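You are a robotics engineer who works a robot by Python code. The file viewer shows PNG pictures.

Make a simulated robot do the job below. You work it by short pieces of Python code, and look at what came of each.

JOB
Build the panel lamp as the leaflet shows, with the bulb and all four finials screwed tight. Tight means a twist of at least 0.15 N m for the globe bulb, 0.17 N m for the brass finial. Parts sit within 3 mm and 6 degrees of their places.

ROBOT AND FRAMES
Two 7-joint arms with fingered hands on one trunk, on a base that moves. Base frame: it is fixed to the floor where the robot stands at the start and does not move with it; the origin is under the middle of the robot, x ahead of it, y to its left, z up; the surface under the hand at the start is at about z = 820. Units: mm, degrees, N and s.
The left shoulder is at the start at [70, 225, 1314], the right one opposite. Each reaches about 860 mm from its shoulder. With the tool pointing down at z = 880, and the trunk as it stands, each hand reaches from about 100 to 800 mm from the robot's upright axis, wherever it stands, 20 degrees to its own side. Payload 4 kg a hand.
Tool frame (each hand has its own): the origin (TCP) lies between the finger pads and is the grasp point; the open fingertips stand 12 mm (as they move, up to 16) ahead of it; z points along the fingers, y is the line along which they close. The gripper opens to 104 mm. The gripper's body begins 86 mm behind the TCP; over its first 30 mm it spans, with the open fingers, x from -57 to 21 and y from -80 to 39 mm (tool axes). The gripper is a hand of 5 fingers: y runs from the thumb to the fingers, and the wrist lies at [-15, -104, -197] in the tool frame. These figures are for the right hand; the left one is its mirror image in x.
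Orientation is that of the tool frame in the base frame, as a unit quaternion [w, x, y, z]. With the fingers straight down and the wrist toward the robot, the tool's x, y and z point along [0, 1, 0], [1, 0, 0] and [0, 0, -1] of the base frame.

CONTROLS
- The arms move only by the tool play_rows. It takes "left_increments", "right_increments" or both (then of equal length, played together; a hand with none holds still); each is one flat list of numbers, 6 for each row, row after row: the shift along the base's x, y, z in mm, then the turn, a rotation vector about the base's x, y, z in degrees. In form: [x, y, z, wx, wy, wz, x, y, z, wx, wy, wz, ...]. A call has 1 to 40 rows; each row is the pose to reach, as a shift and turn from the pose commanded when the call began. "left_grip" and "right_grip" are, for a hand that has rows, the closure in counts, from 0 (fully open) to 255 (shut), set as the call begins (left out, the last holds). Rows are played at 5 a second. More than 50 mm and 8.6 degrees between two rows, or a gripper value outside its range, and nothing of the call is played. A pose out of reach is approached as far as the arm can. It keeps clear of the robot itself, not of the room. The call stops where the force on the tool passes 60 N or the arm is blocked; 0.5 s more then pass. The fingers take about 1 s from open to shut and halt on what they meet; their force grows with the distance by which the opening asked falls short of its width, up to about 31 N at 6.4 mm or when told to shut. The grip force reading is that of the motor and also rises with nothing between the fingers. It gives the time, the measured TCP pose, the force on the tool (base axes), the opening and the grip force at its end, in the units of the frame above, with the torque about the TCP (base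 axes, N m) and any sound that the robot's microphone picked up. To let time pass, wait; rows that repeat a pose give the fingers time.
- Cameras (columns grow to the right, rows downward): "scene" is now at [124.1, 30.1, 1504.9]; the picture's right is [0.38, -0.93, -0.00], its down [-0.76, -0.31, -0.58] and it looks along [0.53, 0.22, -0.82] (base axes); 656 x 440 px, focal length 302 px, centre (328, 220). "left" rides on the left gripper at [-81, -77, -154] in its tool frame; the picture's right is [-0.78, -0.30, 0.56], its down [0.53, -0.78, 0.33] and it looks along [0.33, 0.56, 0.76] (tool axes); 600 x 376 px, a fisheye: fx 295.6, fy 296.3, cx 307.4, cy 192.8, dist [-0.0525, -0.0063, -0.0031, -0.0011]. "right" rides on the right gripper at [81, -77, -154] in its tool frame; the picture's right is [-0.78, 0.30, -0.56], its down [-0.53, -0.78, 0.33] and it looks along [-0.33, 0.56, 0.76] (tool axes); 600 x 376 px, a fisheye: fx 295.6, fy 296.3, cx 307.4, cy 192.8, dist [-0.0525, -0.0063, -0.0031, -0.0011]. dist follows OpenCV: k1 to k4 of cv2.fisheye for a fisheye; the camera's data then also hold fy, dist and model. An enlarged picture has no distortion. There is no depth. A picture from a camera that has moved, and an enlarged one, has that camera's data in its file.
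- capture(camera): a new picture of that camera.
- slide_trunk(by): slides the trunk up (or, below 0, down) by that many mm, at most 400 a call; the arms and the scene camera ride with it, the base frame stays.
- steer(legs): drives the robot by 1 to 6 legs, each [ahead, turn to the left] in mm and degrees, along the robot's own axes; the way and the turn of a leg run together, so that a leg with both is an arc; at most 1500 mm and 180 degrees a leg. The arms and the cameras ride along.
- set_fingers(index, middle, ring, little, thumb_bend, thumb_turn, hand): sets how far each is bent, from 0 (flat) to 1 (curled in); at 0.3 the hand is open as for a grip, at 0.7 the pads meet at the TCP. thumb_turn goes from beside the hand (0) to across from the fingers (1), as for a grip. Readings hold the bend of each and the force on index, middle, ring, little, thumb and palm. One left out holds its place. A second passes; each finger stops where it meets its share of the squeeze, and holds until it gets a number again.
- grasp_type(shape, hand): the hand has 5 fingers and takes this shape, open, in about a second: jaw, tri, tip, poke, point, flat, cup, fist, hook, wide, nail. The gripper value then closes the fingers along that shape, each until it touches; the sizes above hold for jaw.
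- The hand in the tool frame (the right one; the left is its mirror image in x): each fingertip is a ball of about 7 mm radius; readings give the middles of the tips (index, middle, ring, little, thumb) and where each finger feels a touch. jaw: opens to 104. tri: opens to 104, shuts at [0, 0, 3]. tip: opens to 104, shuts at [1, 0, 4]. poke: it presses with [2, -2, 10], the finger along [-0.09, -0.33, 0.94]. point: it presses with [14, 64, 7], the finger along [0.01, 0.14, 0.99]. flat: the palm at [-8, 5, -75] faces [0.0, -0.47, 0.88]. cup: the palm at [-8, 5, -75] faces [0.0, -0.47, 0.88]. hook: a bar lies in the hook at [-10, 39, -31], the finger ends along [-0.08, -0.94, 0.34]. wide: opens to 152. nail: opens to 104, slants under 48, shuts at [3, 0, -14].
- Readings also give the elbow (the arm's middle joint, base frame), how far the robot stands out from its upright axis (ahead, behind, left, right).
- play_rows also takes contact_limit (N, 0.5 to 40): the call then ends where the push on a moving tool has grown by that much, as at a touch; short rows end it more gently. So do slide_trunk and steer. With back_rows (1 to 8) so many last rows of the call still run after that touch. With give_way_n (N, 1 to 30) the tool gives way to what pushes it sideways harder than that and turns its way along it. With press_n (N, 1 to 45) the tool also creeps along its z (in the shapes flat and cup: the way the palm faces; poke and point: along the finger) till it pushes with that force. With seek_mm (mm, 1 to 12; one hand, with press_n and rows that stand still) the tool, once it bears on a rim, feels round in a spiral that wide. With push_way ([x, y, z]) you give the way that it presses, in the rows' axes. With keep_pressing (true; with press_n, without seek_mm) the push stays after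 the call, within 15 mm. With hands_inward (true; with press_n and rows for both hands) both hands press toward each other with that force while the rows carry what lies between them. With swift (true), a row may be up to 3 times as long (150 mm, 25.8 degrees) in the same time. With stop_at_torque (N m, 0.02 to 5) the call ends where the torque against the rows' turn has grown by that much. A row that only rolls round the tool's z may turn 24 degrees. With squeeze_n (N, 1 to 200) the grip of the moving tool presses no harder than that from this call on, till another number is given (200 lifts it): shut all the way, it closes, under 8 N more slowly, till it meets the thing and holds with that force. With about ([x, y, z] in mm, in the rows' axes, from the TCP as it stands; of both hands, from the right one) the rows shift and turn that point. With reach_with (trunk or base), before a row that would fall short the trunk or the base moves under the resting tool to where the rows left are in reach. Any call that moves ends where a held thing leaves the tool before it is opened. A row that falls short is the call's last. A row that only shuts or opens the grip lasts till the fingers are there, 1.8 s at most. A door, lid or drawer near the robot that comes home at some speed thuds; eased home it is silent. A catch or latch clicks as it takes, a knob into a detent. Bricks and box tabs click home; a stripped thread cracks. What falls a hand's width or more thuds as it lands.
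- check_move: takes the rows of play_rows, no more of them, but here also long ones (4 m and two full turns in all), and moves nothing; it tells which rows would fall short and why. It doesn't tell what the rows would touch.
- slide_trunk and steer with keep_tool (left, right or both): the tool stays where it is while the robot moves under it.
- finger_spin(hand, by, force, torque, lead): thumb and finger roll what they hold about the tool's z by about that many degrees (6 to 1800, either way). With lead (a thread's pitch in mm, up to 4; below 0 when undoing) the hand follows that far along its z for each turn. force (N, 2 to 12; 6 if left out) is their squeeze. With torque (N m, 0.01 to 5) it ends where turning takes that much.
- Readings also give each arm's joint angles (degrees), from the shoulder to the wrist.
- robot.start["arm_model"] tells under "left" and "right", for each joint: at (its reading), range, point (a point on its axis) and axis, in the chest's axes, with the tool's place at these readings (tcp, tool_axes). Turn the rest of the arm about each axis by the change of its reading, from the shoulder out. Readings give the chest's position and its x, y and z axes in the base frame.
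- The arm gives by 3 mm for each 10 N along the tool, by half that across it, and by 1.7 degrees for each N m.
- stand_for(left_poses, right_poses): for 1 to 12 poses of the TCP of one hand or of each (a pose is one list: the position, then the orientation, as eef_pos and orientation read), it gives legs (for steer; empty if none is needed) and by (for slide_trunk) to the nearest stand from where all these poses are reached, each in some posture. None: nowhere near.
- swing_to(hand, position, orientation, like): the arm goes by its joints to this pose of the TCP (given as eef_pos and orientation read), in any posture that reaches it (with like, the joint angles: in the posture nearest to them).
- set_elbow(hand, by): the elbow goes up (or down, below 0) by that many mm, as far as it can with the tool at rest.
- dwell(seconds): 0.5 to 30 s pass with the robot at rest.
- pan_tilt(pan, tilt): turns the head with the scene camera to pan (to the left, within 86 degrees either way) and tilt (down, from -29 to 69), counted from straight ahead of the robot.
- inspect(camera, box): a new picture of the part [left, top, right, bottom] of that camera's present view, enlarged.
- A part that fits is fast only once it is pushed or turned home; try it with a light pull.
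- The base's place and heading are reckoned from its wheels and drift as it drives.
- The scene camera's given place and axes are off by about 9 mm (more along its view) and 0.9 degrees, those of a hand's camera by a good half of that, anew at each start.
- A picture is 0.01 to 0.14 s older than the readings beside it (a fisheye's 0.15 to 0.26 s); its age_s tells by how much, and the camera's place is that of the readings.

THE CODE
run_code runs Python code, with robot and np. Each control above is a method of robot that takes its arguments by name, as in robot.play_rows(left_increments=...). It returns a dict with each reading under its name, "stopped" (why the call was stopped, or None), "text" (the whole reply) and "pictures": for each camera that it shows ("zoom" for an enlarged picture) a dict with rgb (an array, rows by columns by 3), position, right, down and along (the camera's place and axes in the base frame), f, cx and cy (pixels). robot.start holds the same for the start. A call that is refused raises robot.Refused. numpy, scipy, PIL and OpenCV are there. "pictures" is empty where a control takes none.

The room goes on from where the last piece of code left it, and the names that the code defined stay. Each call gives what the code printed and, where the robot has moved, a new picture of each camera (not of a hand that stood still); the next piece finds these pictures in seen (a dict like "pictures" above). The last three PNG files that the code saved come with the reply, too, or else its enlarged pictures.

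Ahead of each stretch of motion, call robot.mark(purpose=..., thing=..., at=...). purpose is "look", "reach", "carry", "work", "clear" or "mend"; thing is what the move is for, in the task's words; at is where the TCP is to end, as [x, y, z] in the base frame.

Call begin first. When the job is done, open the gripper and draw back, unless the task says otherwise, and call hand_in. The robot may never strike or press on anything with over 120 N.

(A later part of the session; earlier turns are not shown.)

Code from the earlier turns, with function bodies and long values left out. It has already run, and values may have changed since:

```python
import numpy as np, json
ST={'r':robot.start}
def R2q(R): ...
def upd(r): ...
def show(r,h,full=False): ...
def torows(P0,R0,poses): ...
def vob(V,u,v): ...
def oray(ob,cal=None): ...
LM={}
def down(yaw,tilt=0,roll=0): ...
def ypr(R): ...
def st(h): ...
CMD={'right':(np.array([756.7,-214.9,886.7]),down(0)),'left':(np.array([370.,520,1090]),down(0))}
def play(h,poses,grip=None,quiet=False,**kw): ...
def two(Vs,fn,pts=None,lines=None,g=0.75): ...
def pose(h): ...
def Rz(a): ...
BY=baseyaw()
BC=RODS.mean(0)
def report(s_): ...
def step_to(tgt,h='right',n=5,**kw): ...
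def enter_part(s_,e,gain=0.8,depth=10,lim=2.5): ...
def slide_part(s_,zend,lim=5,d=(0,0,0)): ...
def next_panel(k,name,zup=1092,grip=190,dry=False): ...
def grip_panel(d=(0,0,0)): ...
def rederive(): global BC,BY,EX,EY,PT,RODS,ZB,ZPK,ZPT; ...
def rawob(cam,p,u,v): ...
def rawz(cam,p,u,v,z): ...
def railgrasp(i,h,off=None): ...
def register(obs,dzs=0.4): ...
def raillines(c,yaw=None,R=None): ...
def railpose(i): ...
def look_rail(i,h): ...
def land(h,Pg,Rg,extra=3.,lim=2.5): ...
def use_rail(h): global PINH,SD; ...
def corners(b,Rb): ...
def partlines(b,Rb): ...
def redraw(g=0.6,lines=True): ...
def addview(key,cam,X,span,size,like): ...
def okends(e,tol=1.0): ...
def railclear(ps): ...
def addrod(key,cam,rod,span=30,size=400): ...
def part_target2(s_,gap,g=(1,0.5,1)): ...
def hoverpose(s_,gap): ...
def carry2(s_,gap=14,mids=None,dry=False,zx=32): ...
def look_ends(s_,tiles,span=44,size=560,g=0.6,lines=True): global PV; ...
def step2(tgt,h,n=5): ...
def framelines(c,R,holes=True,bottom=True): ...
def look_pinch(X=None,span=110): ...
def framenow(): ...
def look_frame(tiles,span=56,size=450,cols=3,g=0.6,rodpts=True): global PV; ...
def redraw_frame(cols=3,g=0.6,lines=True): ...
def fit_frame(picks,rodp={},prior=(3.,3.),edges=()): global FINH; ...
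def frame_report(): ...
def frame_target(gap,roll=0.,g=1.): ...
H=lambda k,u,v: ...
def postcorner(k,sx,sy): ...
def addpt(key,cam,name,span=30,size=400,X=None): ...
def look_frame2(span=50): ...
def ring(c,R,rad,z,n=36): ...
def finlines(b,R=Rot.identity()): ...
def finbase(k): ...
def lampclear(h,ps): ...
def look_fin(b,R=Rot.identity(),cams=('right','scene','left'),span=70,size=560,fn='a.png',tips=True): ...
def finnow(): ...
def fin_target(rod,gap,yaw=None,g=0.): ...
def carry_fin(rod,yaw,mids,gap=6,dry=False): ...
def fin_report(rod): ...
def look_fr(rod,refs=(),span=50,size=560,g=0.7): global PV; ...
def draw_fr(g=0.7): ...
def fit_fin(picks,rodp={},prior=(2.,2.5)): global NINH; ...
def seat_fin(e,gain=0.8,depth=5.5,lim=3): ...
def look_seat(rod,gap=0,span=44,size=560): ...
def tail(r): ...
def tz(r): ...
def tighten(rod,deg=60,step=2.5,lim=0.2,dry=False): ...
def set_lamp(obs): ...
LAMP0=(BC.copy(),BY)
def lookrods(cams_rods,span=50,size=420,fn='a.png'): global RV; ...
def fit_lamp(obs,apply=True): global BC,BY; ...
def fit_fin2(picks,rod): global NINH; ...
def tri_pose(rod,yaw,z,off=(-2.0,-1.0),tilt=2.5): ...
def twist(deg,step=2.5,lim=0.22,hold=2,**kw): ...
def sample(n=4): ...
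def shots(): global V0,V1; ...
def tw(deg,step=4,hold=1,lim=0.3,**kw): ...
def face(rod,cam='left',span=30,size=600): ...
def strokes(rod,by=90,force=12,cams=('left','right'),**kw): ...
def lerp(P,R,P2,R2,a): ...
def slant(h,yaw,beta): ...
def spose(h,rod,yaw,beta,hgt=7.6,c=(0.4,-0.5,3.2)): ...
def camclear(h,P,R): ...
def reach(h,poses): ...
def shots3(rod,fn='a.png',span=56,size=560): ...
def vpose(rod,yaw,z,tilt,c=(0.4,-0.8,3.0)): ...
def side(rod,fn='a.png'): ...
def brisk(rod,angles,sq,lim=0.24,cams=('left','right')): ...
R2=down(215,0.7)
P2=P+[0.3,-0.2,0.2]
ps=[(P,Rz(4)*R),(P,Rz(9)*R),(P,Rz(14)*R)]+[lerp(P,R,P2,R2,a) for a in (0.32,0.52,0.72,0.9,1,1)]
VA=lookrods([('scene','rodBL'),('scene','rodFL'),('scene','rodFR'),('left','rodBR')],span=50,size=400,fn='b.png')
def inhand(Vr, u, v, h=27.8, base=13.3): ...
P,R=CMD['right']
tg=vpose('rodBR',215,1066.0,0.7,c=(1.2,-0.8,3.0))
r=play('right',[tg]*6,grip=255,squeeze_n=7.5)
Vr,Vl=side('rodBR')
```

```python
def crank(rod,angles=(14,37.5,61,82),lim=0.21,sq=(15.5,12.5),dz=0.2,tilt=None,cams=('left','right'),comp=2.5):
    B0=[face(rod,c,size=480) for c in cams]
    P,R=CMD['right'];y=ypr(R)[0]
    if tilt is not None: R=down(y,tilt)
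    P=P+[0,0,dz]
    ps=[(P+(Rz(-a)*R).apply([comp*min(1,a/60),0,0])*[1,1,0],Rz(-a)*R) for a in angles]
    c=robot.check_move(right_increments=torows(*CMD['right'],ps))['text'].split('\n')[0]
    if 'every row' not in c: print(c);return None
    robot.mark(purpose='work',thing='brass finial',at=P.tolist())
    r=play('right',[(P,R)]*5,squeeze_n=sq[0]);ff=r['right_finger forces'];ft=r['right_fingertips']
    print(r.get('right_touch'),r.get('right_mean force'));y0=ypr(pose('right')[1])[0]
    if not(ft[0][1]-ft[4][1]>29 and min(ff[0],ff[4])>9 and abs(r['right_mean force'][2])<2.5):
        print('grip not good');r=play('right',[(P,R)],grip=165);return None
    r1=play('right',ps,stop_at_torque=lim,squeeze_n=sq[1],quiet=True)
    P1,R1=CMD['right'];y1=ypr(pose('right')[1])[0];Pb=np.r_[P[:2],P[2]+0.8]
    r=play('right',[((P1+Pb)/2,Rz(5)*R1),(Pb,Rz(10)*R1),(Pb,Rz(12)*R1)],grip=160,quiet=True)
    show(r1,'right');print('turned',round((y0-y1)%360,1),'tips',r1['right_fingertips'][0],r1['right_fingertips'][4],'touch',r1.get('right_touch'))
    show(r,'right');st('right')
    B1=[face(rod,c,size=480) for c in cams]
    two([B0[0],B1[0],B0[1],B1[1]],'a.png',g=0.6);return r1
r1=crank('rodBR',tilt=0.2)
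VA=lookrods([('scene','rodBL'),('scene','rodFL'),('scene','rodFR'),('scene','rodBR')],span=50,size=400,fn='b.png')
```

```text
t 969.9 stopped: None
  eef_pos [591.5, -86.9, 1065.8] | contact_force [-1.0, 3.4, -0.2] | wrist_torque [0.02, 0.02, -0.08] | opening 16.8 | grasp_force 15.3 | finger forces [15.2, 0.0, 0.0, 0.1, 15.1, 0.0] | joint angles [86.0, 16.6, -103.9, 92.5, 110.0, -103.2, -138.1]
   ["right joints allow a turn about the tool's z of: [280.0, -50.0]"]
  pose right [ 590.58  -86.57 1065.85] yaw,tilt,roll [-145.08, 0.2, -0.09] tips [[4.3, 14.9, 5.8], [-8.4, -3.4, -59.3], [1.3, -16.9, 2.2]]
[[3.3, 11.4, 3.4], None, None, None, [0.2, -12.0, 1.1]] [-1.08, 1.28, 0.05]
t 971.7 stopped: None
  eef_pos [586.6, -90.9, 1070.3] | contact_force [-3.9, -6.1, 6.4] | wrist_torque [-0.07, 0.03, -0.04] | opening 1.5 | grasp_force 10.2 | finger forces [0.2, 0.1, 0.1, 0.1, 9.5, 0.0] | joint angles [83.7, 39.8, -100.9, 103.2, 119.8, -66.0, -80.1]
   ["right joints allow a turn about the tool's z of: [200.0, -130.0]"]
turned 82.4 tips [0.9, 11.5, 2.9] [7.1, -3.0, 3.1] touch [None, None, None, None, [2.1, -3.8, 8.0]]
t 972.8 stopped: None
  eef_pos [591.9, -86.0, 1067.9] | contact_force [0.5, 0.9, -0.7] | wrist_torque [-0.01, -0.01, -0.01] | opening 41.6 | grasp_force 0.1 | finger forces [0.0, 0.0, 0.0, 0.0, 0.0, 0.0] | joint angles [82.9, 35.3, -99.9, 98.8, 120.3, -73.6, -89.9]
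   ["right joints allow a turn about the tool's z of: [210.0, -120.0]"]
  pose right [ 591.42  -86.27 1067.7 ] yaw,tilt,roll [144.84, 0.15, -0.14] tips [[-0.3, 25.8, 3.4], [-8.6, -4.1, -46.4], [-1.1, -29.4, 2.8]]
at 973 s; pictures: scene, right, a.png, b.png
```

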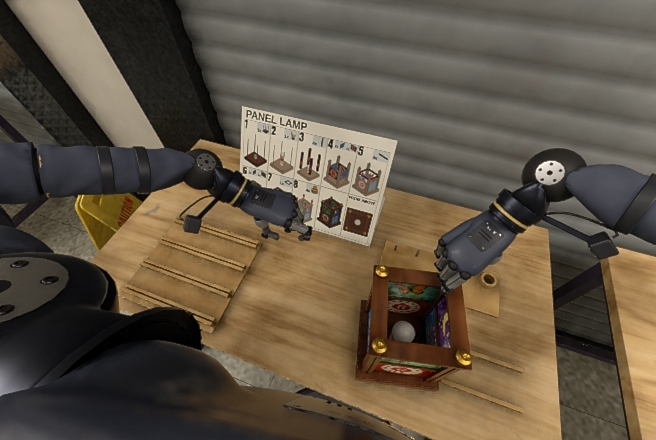

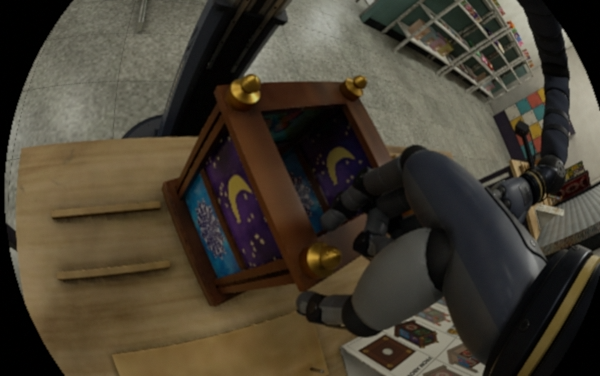

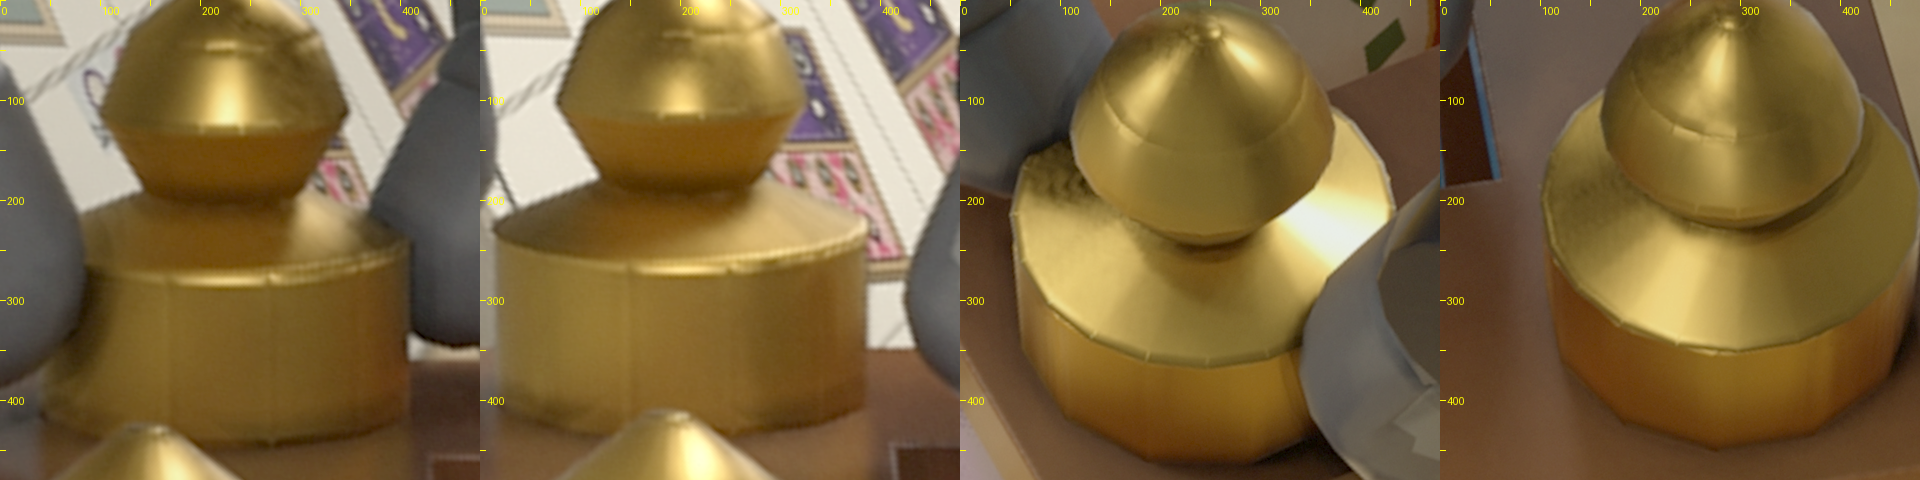

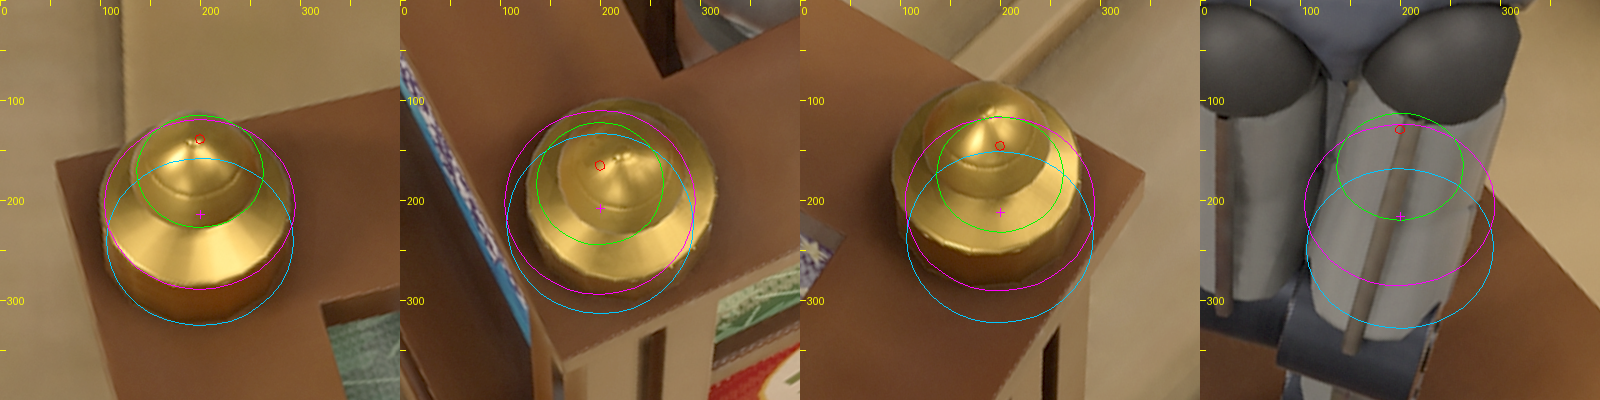

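```python
fit_lamp([(VA[0],192,142,'rodBL',20.3),(VA[1],219,156,'rodFL',20.3),(VA[2],190,113,'rodFR',20.3)])
P,R=CMD['right']
tg=vpose('rodBR',218,1065.7,1.8,c=(0.6,-0.8,3.0))
robot.mark(purpose='mend',thing='brass finial',at=tg[0].tolist())
ps=[(P+(tg[0]-P)*np.array([min(1,2*a),min(1,2*a),a**3])+[0,0,1.2*np.sin(np.pi*a)],lerp(P,R,*tg,a)[1]) for a in (0.1,0.3,0.52,0.74,0.92,1,1)]
r=play('right',ps,quiet=True)
Vr,Vl=side('rodBR')
```

```text
lamp [515.14 -40.6   15.52] res [0.15 0.24 0.34]
[[435.1, 4.6], [469.9, -120.6], [560.4, 39.4], [595.2, -85.8]]
at 975 s; pictures: scene, right, a.png
```

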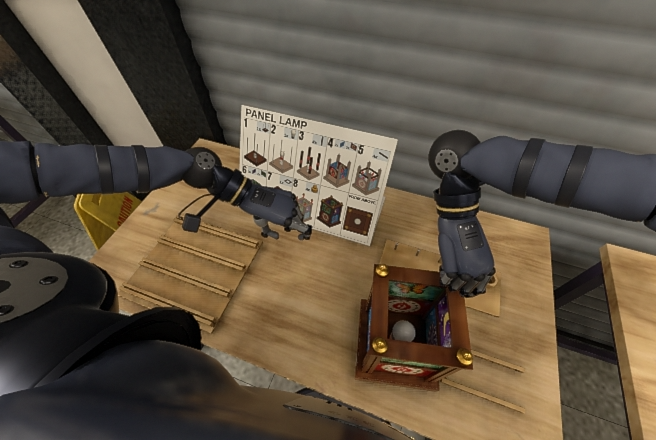

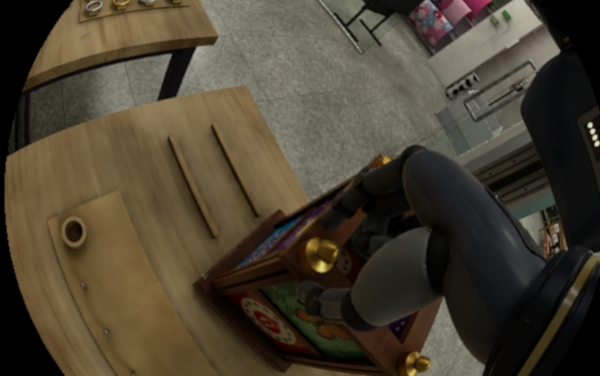

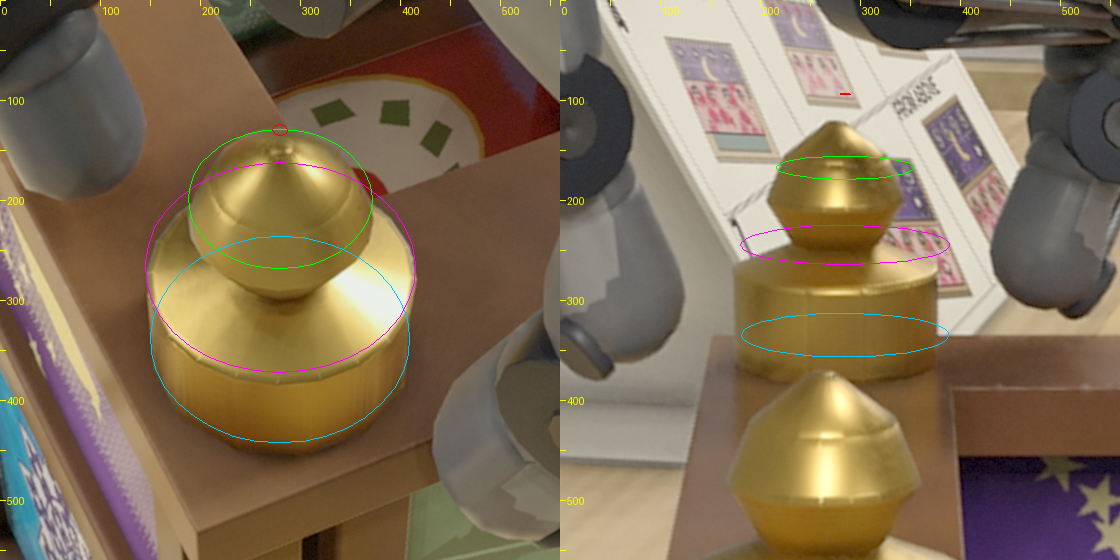

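```python
P,R=CMD['right'];R2=down(218,0.9)
r=play('right',[(P+[0,0,0.1],R2)]*6,grip=255,squeeze_n=7.5)
print(r.get('right_touch'),r.get('right_mean force'))
Vr,Vl=side('rodBR')
```

```text
t 976.4 stopped: None
  eef_pos [593.7, -85.2, 1064.8] | contact_force [-1.1, 1.7, -0.5] | wrist_torque [0.01, 0.02, -0.01] | opening 18.9 | grasp_force 7.6 | finger forces [7.1, 0.0, 0.1, 0.1, 7.0, 0.0] | joint angles [87.7, 15.0, -106.2, 91.5, 110.8, -103.1, -141.8]
   ["right joints allow a turn about the tool's z of: [140.0, -40.0]"]
  pose right [ 593.55  -84.96 1064.69] yaw,tilt,roll [-141.79, 1.02, -0.2] tips [[0.6, 14.2, 3.4], [-9.2, -2.7, -53.0], [-0.3, -17.5, 3.3]]
[[0.6, 9.9, 2.0], None, None, None, [0.9, -12.3, 2.4]] [-0.36, 0.43, 0.21]
at 976 s; pictures: scene, right, a.png
```

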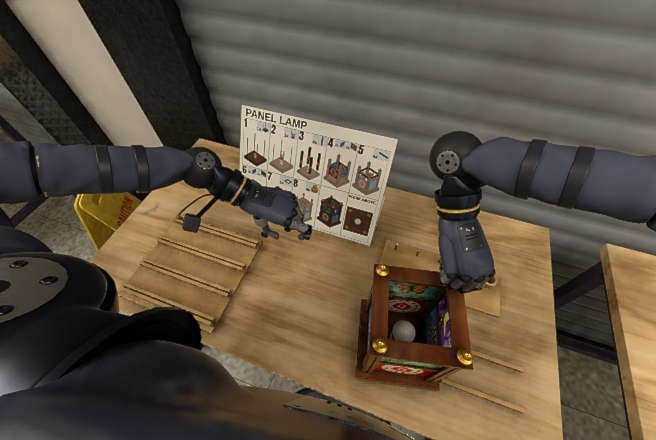

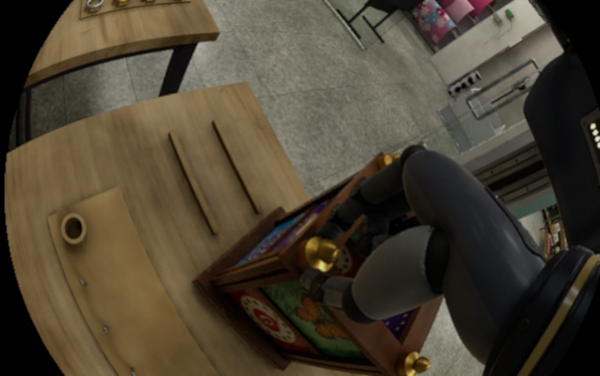

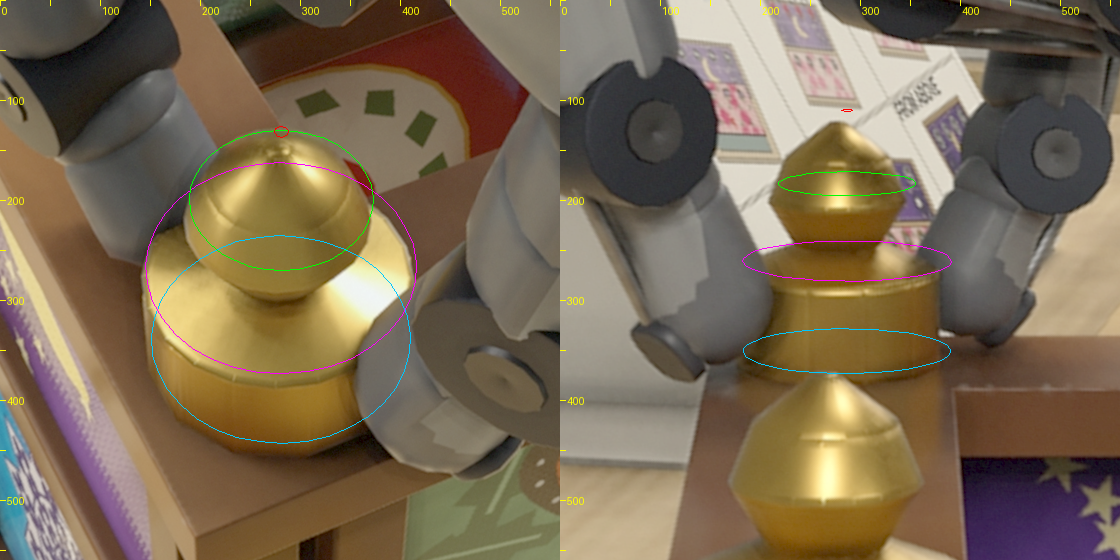

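```python
def crank(rod,angles=(14,37.5,61,84.5,100),lim=0.22,sq=12.5,dz=0.2,tilt=(2.0,3.5),cams=('left','right'),dzt=0.0,nramp=4):
    B0=[face(rod,c,size=480) for c in cams]
    P,R=CMD['right'];y=ypr(R)[0];R=down(y,tilt[0]);P=P+[0,0,dz]
    ps=[(P+[0,0,dzt*min(1,a/55)],down(y-a,tilt[0]+(tilt[1]-tilt[0])*min(1,a/55))) for a in angles]
    c=robot.check_move(right_increments=torows(*CMD['right'],ps))['text'].split('\n')[0]
    if 'every row' not in c: print(c);return None
    robot.mark(purpose='work',thing='brass finial',at=P.tolist())
    r=play('right',[(P,R)]*nramp,squeeze_n=sq);ff=r['right_finger forces'];ft=r['right_fingertips']
    print(r.get('right_touch'),r.get('right_mean force'));y0=ypr(pose('right')[1])[0]
    if not(ft[0][1]-ft[4][1]>29 and min(ff[0],ff[4])>7.5 and abs(r['right_mean force'][2])<2.5 and max(abs(ft[0][0]),abs(ft[4][0]))<3):
        print('grip not good');r=play('right',[(P,R)],grip=165);return None
    try: r1=play('right',ps,stop_at_torque=lim,quiet=True)
    except robot.Refused as e:
        print('refused',e);r1=play('right',[(P,Rz(-a)*R) for a in angles],stop_at_torque=lim,quiet=True)
    P1,R1=CMD['right'];y1=ypr(pose('right')[1])[0];Pb=np.r_[P[:2],P[2]+2.0]
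    r=play('right',[((P1+Pb)/2,Rz(5)*R1),(Pb,Rz(10)*R1),(Pb,Rz(12)*R1)],grip=155,quiet=True)
    show(r1,'right');print('turned',round((y0-y1)%360,1),'tips',r1['right_fingertips'][0],r1['right_fingertips'][4],'touch',r1.get('right_touch'))
    show(r,'right');st('right')
    B1=[face(rod,c,size=480) for c in cams]
    two([B0[0],B1[0],B0[1],B1[1]],'a.png',g=0.6);return r1
r1=crank('rodBR',dz=0.7,tilt=(2.3,3.8))
VA=lookrods([('scene','rodBL'),('scene','rodFL'),('scene','rodFR'),('scene','rodBR')],span=50,size=400,fn='b.png')
```

```text
t 977.5 stopped: None
  eef_pos [594.1, -85.6, 1065.0] | contact_force [-2.1, 2.2, -0.3] | wrist_torque [0.01, -0.02, 0.01] | opening 16.3 | grasp_force 12.5 | finger forces [11.5, 0.0, 0.1, 0.1, 11.4, 0.0] | joint angles [87.5, 14.4, -106.4, 90.2, 111.5, -104.3, -142.1]
   ["right joints allow a turn about the tool's z of: [140.0, -40.0]"]
  pose right [ 594.28  -85.45 1065.94] yaw,tilt,roll [-141.82, 2.34, -0.21] tips [[0.1, 14.3, 3.6], [-8.0, -2.6, -59.4], [-1.4, -18.1, 3.2]]
[[1.5, 12.1, 2.5], None, None, None, [0.0, -13.5, 1.0]] [-1.56, 2.37, 0.15]
t 979.4 stopped: None
  eef_pos [599.2, -83.3, 1069.6] | contact_force [6.3, 4.3, 8.1] | wrist_torque [0.01, -0.2, -0.04] | opening 10.5 | grasp_force 12.8 | finger forces [11.6, 0.0, 0.0, 0.1, 14.2, 0.1] | joint angles [84.4, 43.6, -102.9, 104.9, 122.0, -55.4, -72.9]
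   ["right joints allow a turn about the tool's z of: [40.0, -140.0]"]
turned 100.3 tips [2.4, 6.1, 1.6] [-7.7, -8.7, 0.6] touch [[3.2, 2.8, 3.8], None, None, None, [-5.8, -9.6, 9.1]]
t 981.4 stopped: None
  eef_pos [595.5, -85.9, 1069.1] | contact_force [1.3, 0.6, 0.6] | wrist_torque [-0.01, 0.0, -0.02] | opening 42.8 | grasp_force 0.0 | finger forces [0.0, 0.0, 0.0, 0.1, 0.0, 0.0] | joint angles [83.2, 40.2, -101.0, 100.9, 123.8, -64.5, -82.4]
   ["right joints allow a turn about the tool's z of: [50.0, -130.0]"]
  pose right [ 594.91  -85.96 1069.44] yaw,tilt,roll [129.75, 3.96, -0.26] tips [[-0.1, 27.7, 4.4], [-8.2, -4.0, -47.0], [0.9, -29.7, 2.9]]
at 981 s; pictures: scene, right, a.png, b.png
```

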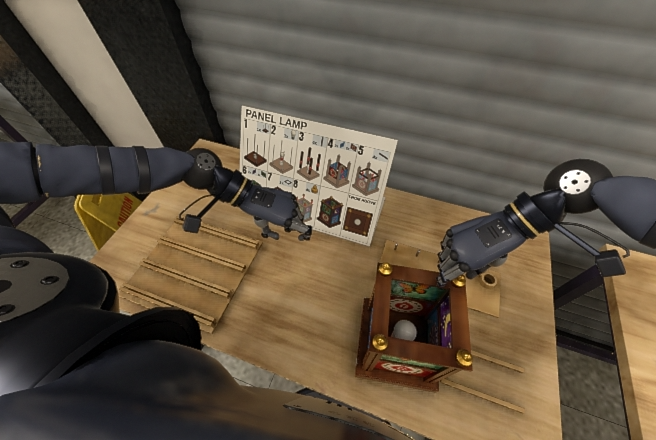

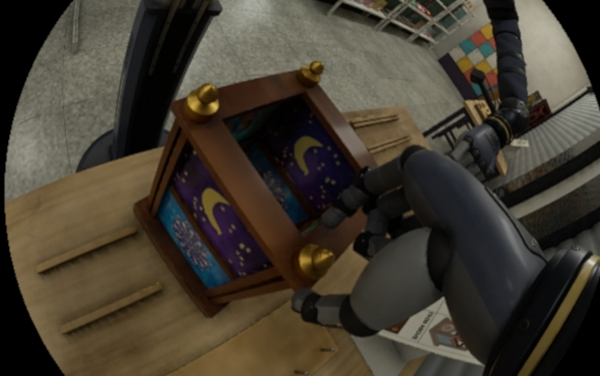

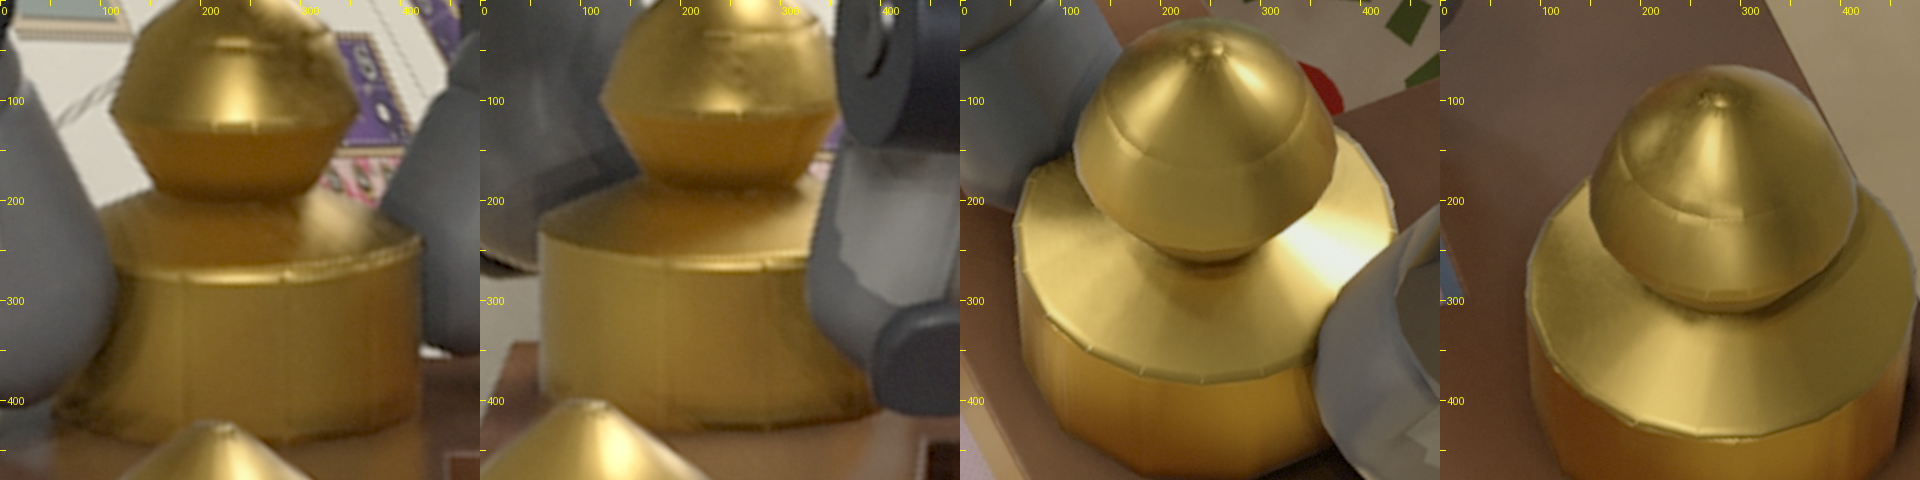

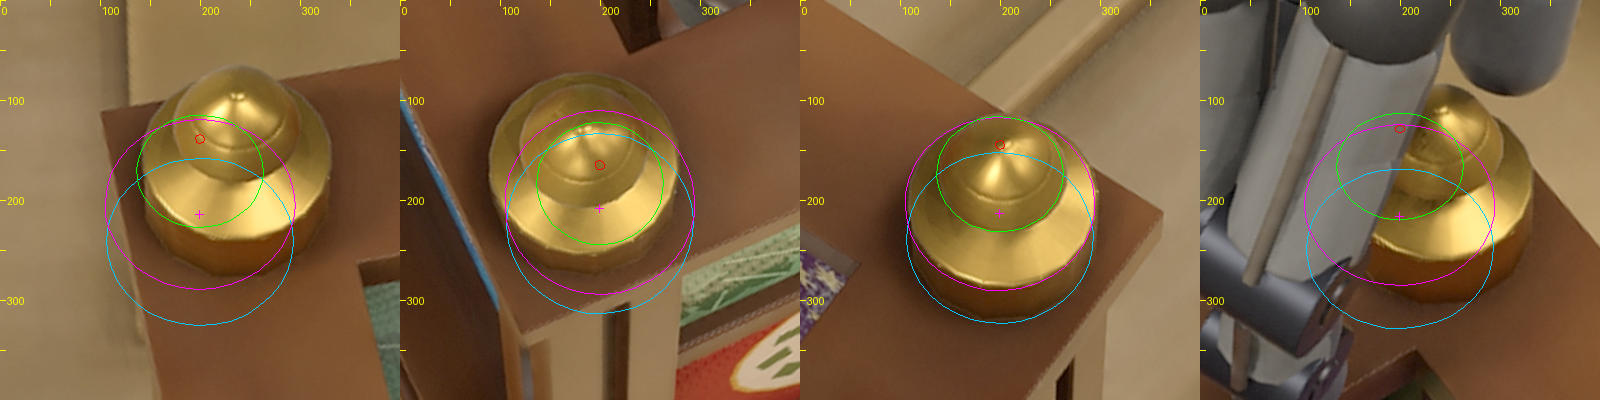

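```python
fit_lamp([(VA[0],237,96,'rodBL',20.3),(VA[1],184,128,'rodFL',20.3),(VA[2],203,144,'rodFR',20.3),(VA[3],244,114,'rodBR',20.3)])
P,R=CMD['right']
tg=vpose('rodBR',212,1068.5,0.5,c=(3.5,-0.8,3.0))
robot.mark(purpose='mend',thing='brass finial',at=tg[0].tolist())
ps=[(P+(tg[0]-P)*min(1,2*a)+[0,0,1.0*np.sin(np.pi*a)],lerp(P,R,*tg,a)[1]) for a in (0.1,0.3,0.52,0.74,0.92,1)]
r=play('right',ps,grip=165,quiet=True);print(r['right_bend'],r['right_fingertips'][0],r['right_fingertips'][4])
r=upd(robot.set_fingers(thumb_turn=0.9,hand='right'));tail(r);print(r['right_bend'],r['right_fingertips'][0],r['right_fingertips'][4],r['right_finger forces'])
Vr,Vl=side('rodBR')
```

```text
lamp [517.9  -43.02  13.06] res [0.1  0.21 0.46 0.64]
[[439.9, 5.6], [469.3, -121.0], [566.5, 35.0], [595.9, -91.6]]
[0.56, 0.93, 0.95, 0.96, 0.56, 1.0] [0.0, 24.5, 4.6] [-0.8, -27.0, 2.9]
[]
[0.56, 0.93, 0.95, 0.96, 0.56, 0.93] [0.0, 24.5, 4.6] [13.1, -27.8, 3.5] [0.1, 0.1, 0.0, 0.0, 0.0, 0.0]
at 984 s; pictures: scene, right, a.png
```

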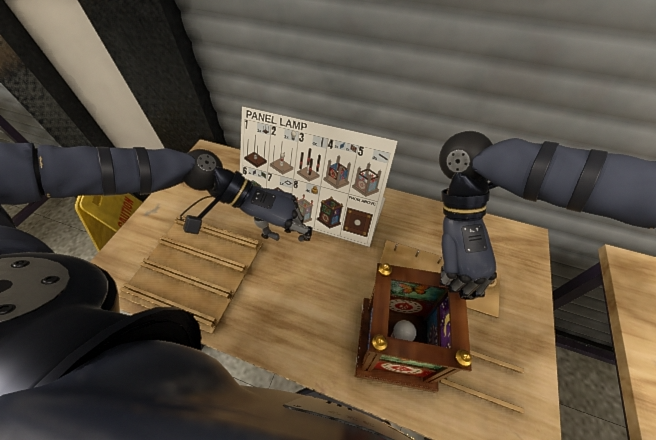

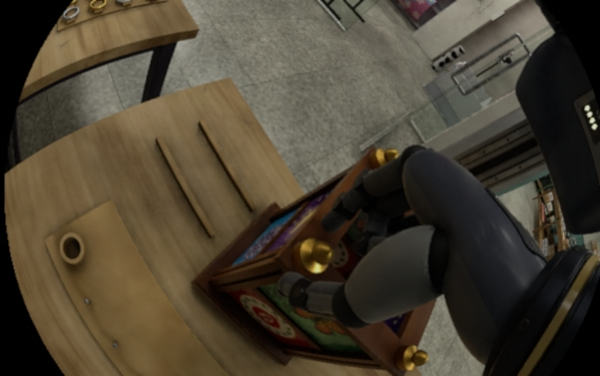

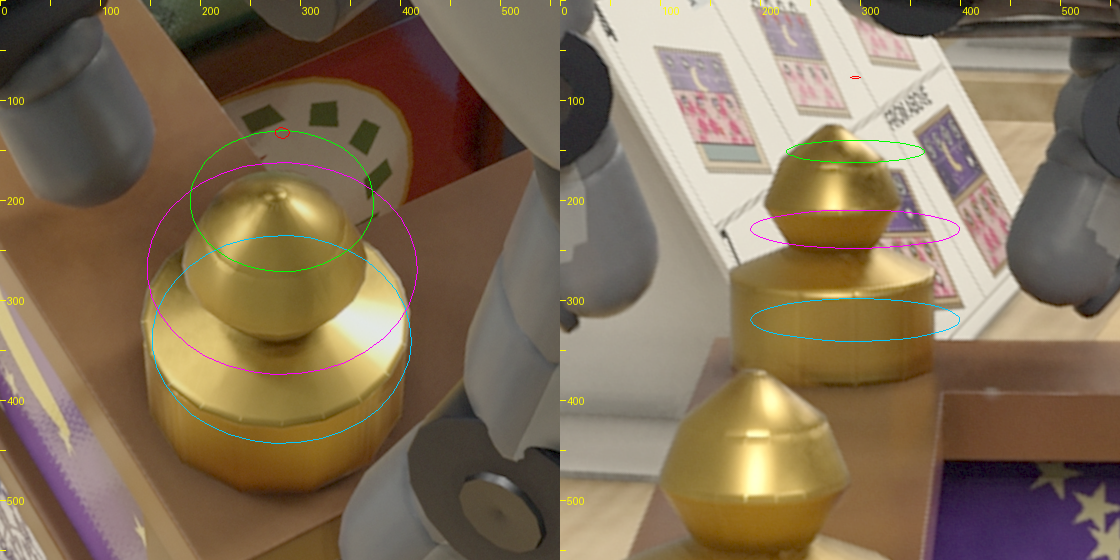

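```python
import inspect as _i
print(ST['r']['text'])
print(CMD['right'][0],ypr(CMD['right'][1]))
Vr,Vl=side('rodBR')
```

```text
t: 984.2
left_eef_pos: [575.1, 239.7, 1018.8]
left_orientation: [0.129, 0.988, 0.089, 0.014]
left_contact_force: [0.9, -1.5, 0.5]
left_mean force: [-0.16, -0.27, 0.05]
left_wrist_torque: [0.05, 0.01, -0.03]
left_opening: 43.8
left_grasp_force: 0.0
left_shape: nail
left_bend: [0.62, 0.93, 0.95, 0.96, 0.4, 1.0]
left_finger forces: [0.0, 0.1, 0.0, 0.0, 0.0, 0.0]
left_fingertips: [[-2.0, 29.2, -14.4], [8.8, -3.9, -47.3], [25.4, -6.9, -56.0], [36.2, -9.4, -61.7], [-1.0, -29.8, -14.5]]
left_joint angles: [55.7, 78.2, -87.8, 111.2, 131.5, -37.4, -84.4]
left_elbow: [332.6, 544.9, 1325.1]
right_eef_pos: [593.4, -90.1, 1068.3]
right_orientation: [0.003, 0.876, -0.482, -0.004]
right_contact_force: [-0.1, 0.2, -0.2]
right_mean force: [-0.13, 0.12, 0.0]
right_wrist_torque: [0.02, 0.0, 0.03]
right_opening: 39.4
right_grasp_force: 0.1
right_shape: fingers
right_bend: [0.56, 0.93, 0.95, 0.96, 0.56, 0.93]
right_finger forces: [0.1, 0.1, 0.0, 0.0, 0.0, 0.0]
right_fingertips: [[0.0, 24.5, 4.6], [-9.0, -3.8, -46.6], [-25.4, -7.3, -55.2], [-36.3, -8.1, -62.6], [13.1, -27.8, 3.5]]
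right_joint angles: [86.8, 17.1, -105.1, 91.6, 111.8, -102.0, -137.8]
right_elbow: [582.6, -303.2, 1353.5]
trunk travel left (down, up): [-867.0, 73.0]
robot x, y, heading: [191.0, -2.9, 0.1]
stands out: [540.0, 270.0, 611.0, 372.0]
chest position: [191.9, -2.0, 1374.8]
chest axes: [[1.0, 0.0016, -0.0002], [-0.0016, 1.0, -0.0001], [0.0002, 0.0001, 1.0]]
head pan, tilt: [22.1, 54.8]
[ 593.4   -89.09 1068.5 ] [-148.0, 0.5, 0.0]
at 984 s; pictures: a.png
```

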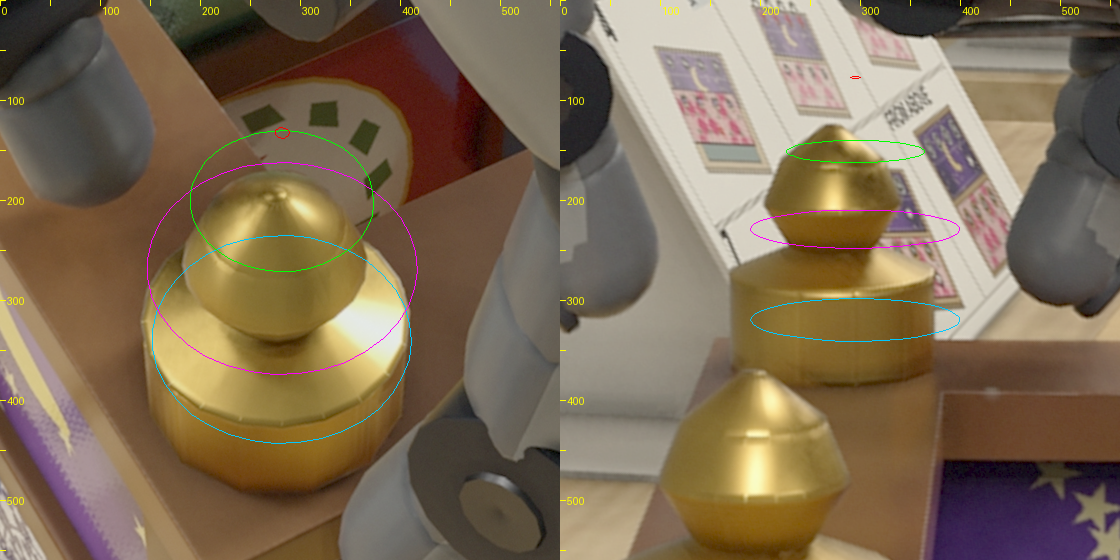

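```python
P,R=vpose('rodBR',212,1066.0,1.0,c=(3.3,-0.8,3))
robot.mark(purpose='reach',thing='brass finial',at=P.tolist())
P0,R0=CMD['right']
r=play('right',[lerp(P0,R0,P,R,0.6),(P,R)],quiet=True)
print(r['right_fingertips'],r['right_bend'],r['right_mean force'] if 'right_mean force' in r else r['right_contact_force'])
r=upd(robot.set_fingers(hand='right',index=0.615,thumb_bend=0.62,thumb_turn=0.95))
show(r,'right');st('right');print(r['right_bend'],r.get('right_touch'),r.get('right_mean force'))
Vr,Vl=side('rodBR')
```

```text
[[0.0, 24.5, 4.6], [-9.0, -3.8, -46.6], [-25.4, -7.3, -55.2], [-36.3, -8.1, -62.6], [13.1, -27.8, 3.5]] [0.56, 0.93, 0.95, 0.96, 0.56, 0.93] [0.5, -0.3, 0.2]
t 986.1 stopped: None
  eef_pos [595.2, -88.5, 1067.1] | contact_force [2.7, 2.2, 1.1] | wrist_torque [-0.03, 0.0, 0.02] | opening 22.1 | grasp_force 1.0 | finger forces [0.0, 0.1, 0.0, 0.0, 2.2, 0.0] | joint angles [86.5, 16.7, -105.2, 90.8, 111.9, -102.2, -138.2]
  pose right [ 594.63  -88.34 1066.95] yaw,tilt,roll [-147.67, 1.03, -0.34] tips [[5.5, 18.6, 3.7], [-9.0, -3.8, -46.6], [7.7, -17.6, 4.3]]
[0.61, 0.93, 0.95, 0.96, 0.64, 0.97] [None, None, None, None, [6.8, -12.4, 4.0]] [0.55, 0.13, -0.16]
at 986 s; pictures: scene, right, a.png
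```

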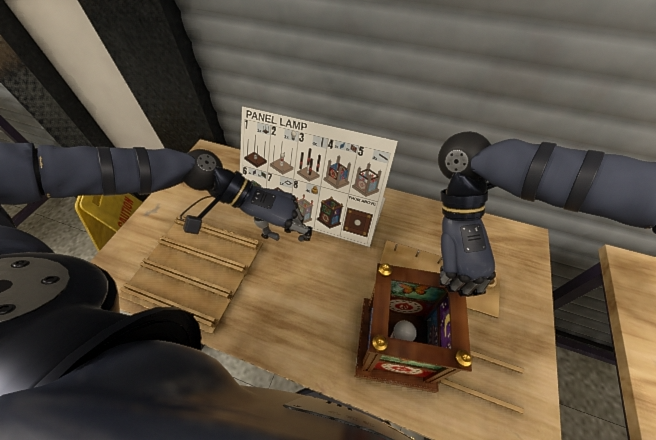

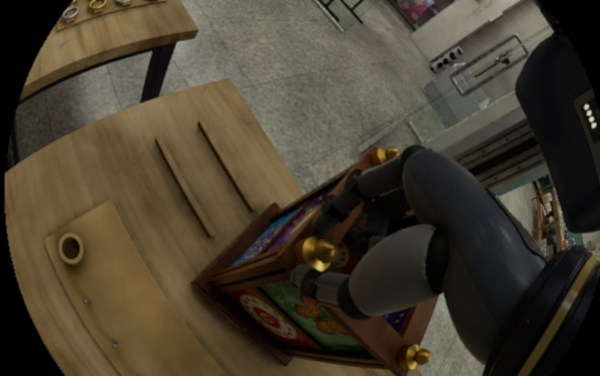

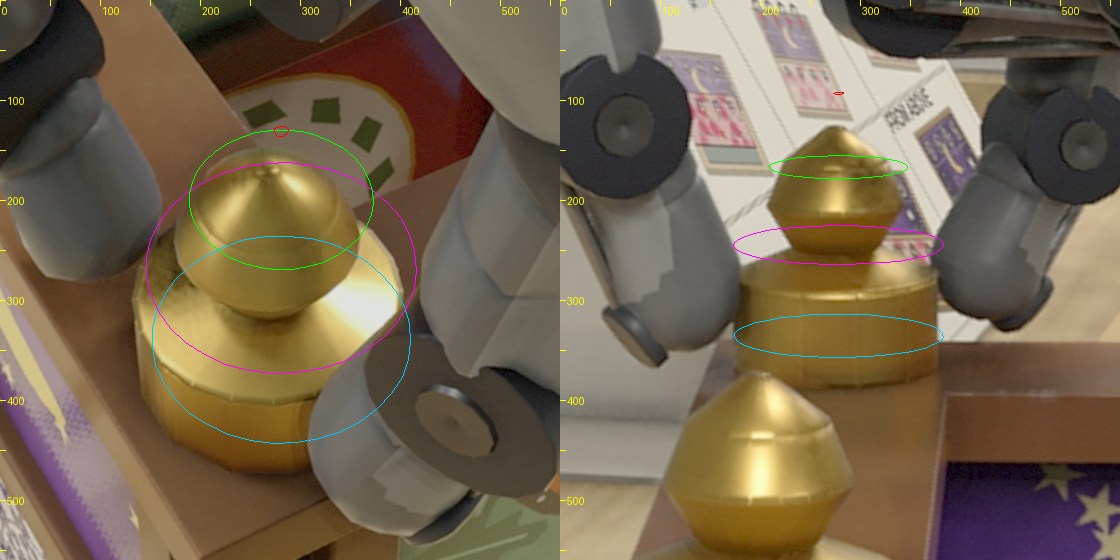

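```python
r=upd(robot.set_fingers(hand='right',thumb_bend=0.60,thumb_turn=0.905))
st('right')
P,R=vpose('rodBR',212,1064.9,0.7,c=(8.9,-0.3,3))
robot.mark(purpose='reach',thing='brass finial',at=P.tolist())
P0,R0=CMD['right']
r=play('right',[lerp(P0,R0,P,R,0.6),(P,R)],quiet=True)
show(r,'right');st('right');print(r['right_bend'],r.get('right_touch'),r.get('right_mean force'))
Vr,Vl=side('rodBR')
```

```text
pose right [ 593.87  -89.97 1066.66] yaw,tilt,roll [-147.74, 1.07, -0.32] tips [[5.5, 18.6, 3.7], [-9.0, -3.8, -46.6], [13.8, -22.5, 2.8]]
t 987.8 stopped: None
  eef_pos [591.0, -84.9, 1066.1] | contact_force [-0.4, -0.7, 0.2] | wrist_torque [-0.01, -0.02, 0.02] | opening 27.3 | grasp_force 0.0 | finger forces [0.1, 0.0, 0.0, 0.0, 0.0, 0.0] | joint angles [86.3, 16.3, -105.1, 91.3, 111.6, -101.7, -137.2]
   ["right joints allow a turn about the tool's z of: [280.0, -50.0]"]
  pose right [ 590.91  -84.71 1066.28] yaw,tilt,roll [-147.76, 0.59, -0.11] tips [[5.5, 18.6, 3.7], [-9.0, -3.8, -46.6], [13.8, -22.5, 2.8]]
[0.61, 0.93, 0.95, 0.96, 0.6, 0.94] None None
at 988 s; pictures: scene, right, a.png
```

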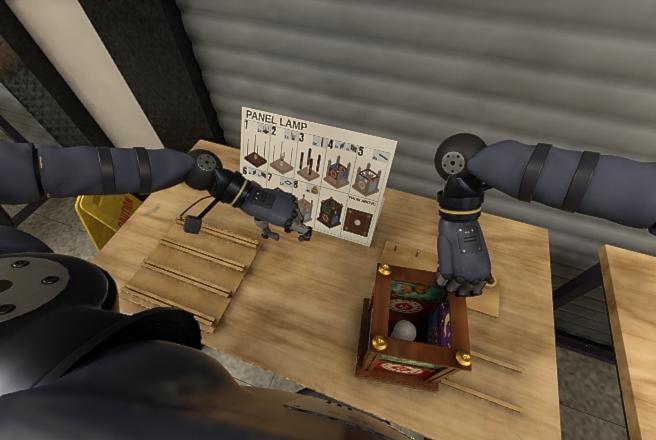

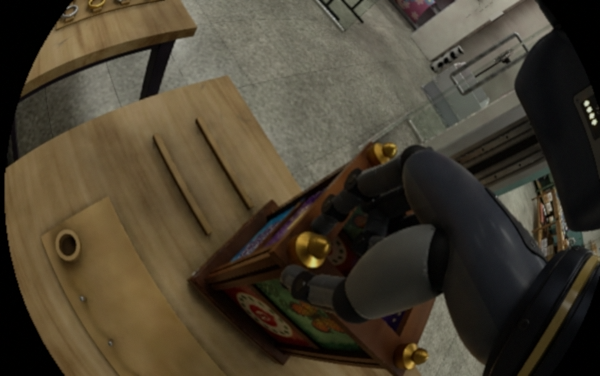

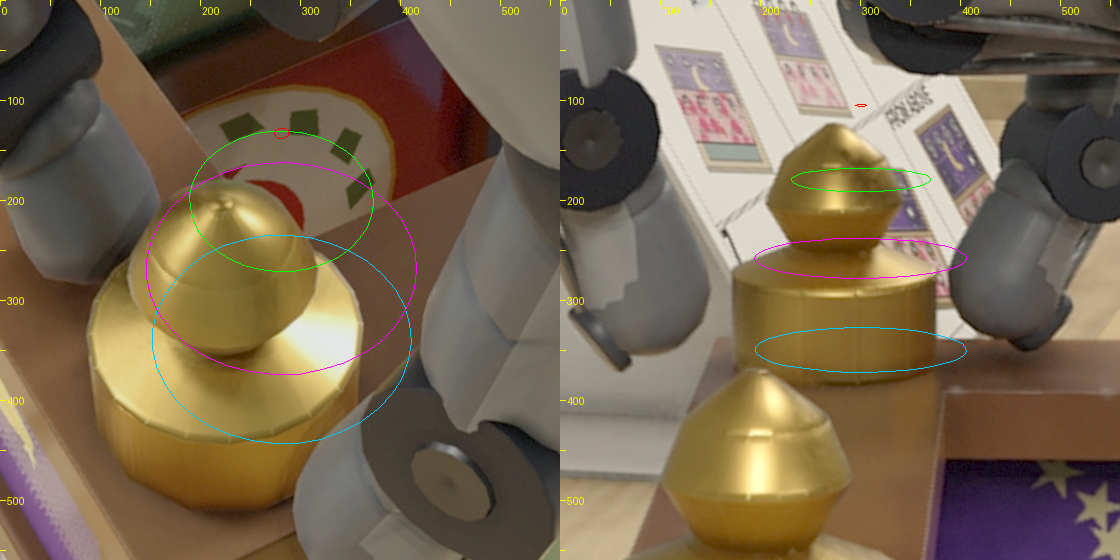

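```python
def fin_tool(rod):
    P,R=pose('right');return R.inv().apply(LM[rod]+[0,0,2]-P).round(1)
print(fin_tool('rodBR'))
r=upd(robot.set_fingers(hand='right',index=0.642,thumb_bend=0.642))
show(r,'right');st('right');print(r['right_bend'],r.get('right_touch'),r.get('right_mean force'),fin_tool('rodBR'))
Vr,Vl=side('rodBR')
```

```text
[ 8.5 -0.6  4.1]
t 989.1 stopped: None
  eef_pos [591.2, -84.4, 1065.7] | contact_force [0.1, 0.5, -0.1] | wrist_torque [0.01, -0.01, 0.01] | opening 18.6 | grasp_force 1.4 | finger forces [1.2, 0.0, 0.0, 0.0, 1.5, 0.0] | joint angles [86.3, 16.2, -105.1, 91.2, 111.6, -101.7, -137.3]
  pose right [ 590.66  -84.38 1065.74] yaw,tilt,roll [-147.66, 0.61, -0.18] tips [[5.9, 15.4, 3.6], [-9.0, -3.8, -46.6], [13.3, -17.2, 2.8]]
[0.63, 0.93, 0.95, 0.96, 0.64, 0.94] [[5.8, 10.6, 4.0], None, None, None, [12.9, -12.3, 3.5]] [0.08, 0.18, 0.31] [ 9.  -0.6  3.5]
at 989 s; pictures: scene, right, a.png
```

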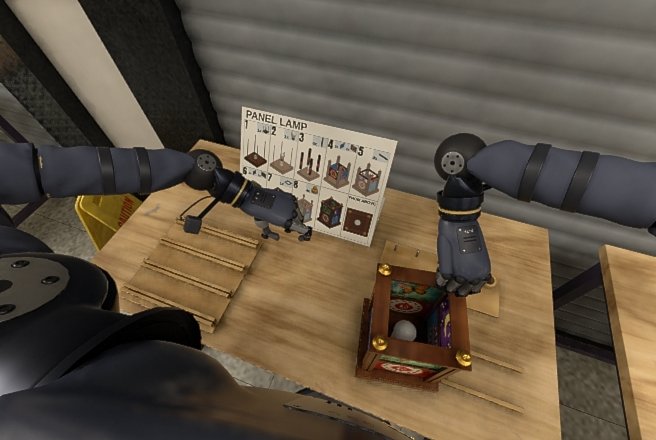

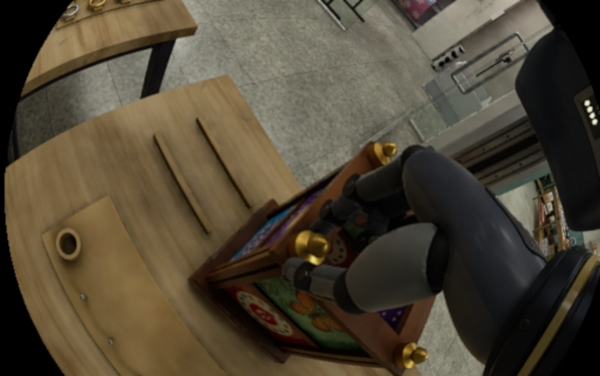

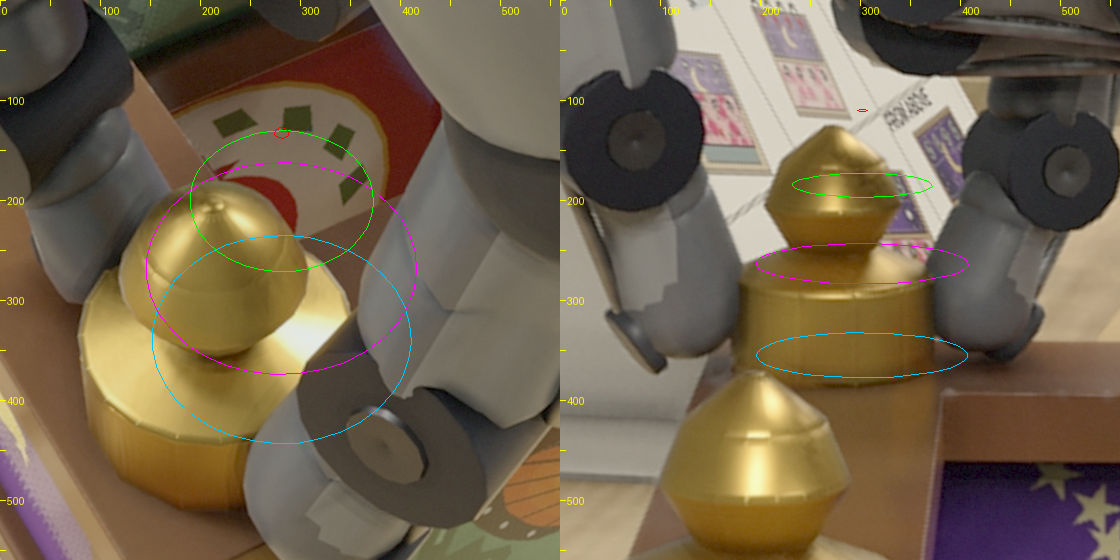

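```python
P,R=vpose('rodBR',212,1065.2,1.7,c=(8.9,-0.3,3))
robot.mark(purpose='work',thing='brass finial',at=P.tolist())
r=play('right',[(P,R)],quiet=True)
r=upd(robot.set_fingers(hand='right',index=0.668,thumb_bend=0.668))
show(r,'right');st('right');print(r['right_bend'],r.get('right_touch'),r.get('right_mean force'),fin_tool('rodBR'))
Vr,Vl=side('rodBR')
```

```text
t 991.1 stopped: None
  eef_pos [591.4, -85.4, 1066.2] | contact_force [0.4, -2.2, -0.1] | wrist_torque [0.01, 0.03, 0.0] | opening 14.5 | grasp_force 1.5 | finger forces [2.9, 0.1, 0.1, 0.1, 0.8, 0.1] | joint angles [86.0, 15.9, -105.1, 90.3, 112.2, -102.4, -137.7]
  pose right [ 591.08  -85.98 1065.42] yaw,tilt,roll [-147.64, 1.57, -0.4] tips [[5.5, 10.9, 3.6], [-9.0, -3.8, -46.6], [11.9, -17.1, 3.7]]
[0.67, 0.93, 0.95, 0.96, 0.63, 0.95] [[6.2, 10.2, 2.5], None, None, None, [11.7, -12.9, 2.9]] [-0.18, -0.53, 0.86] [ 7.4 -1.1  3.1]
at 991 s; pictures: scene, right, a.png
```

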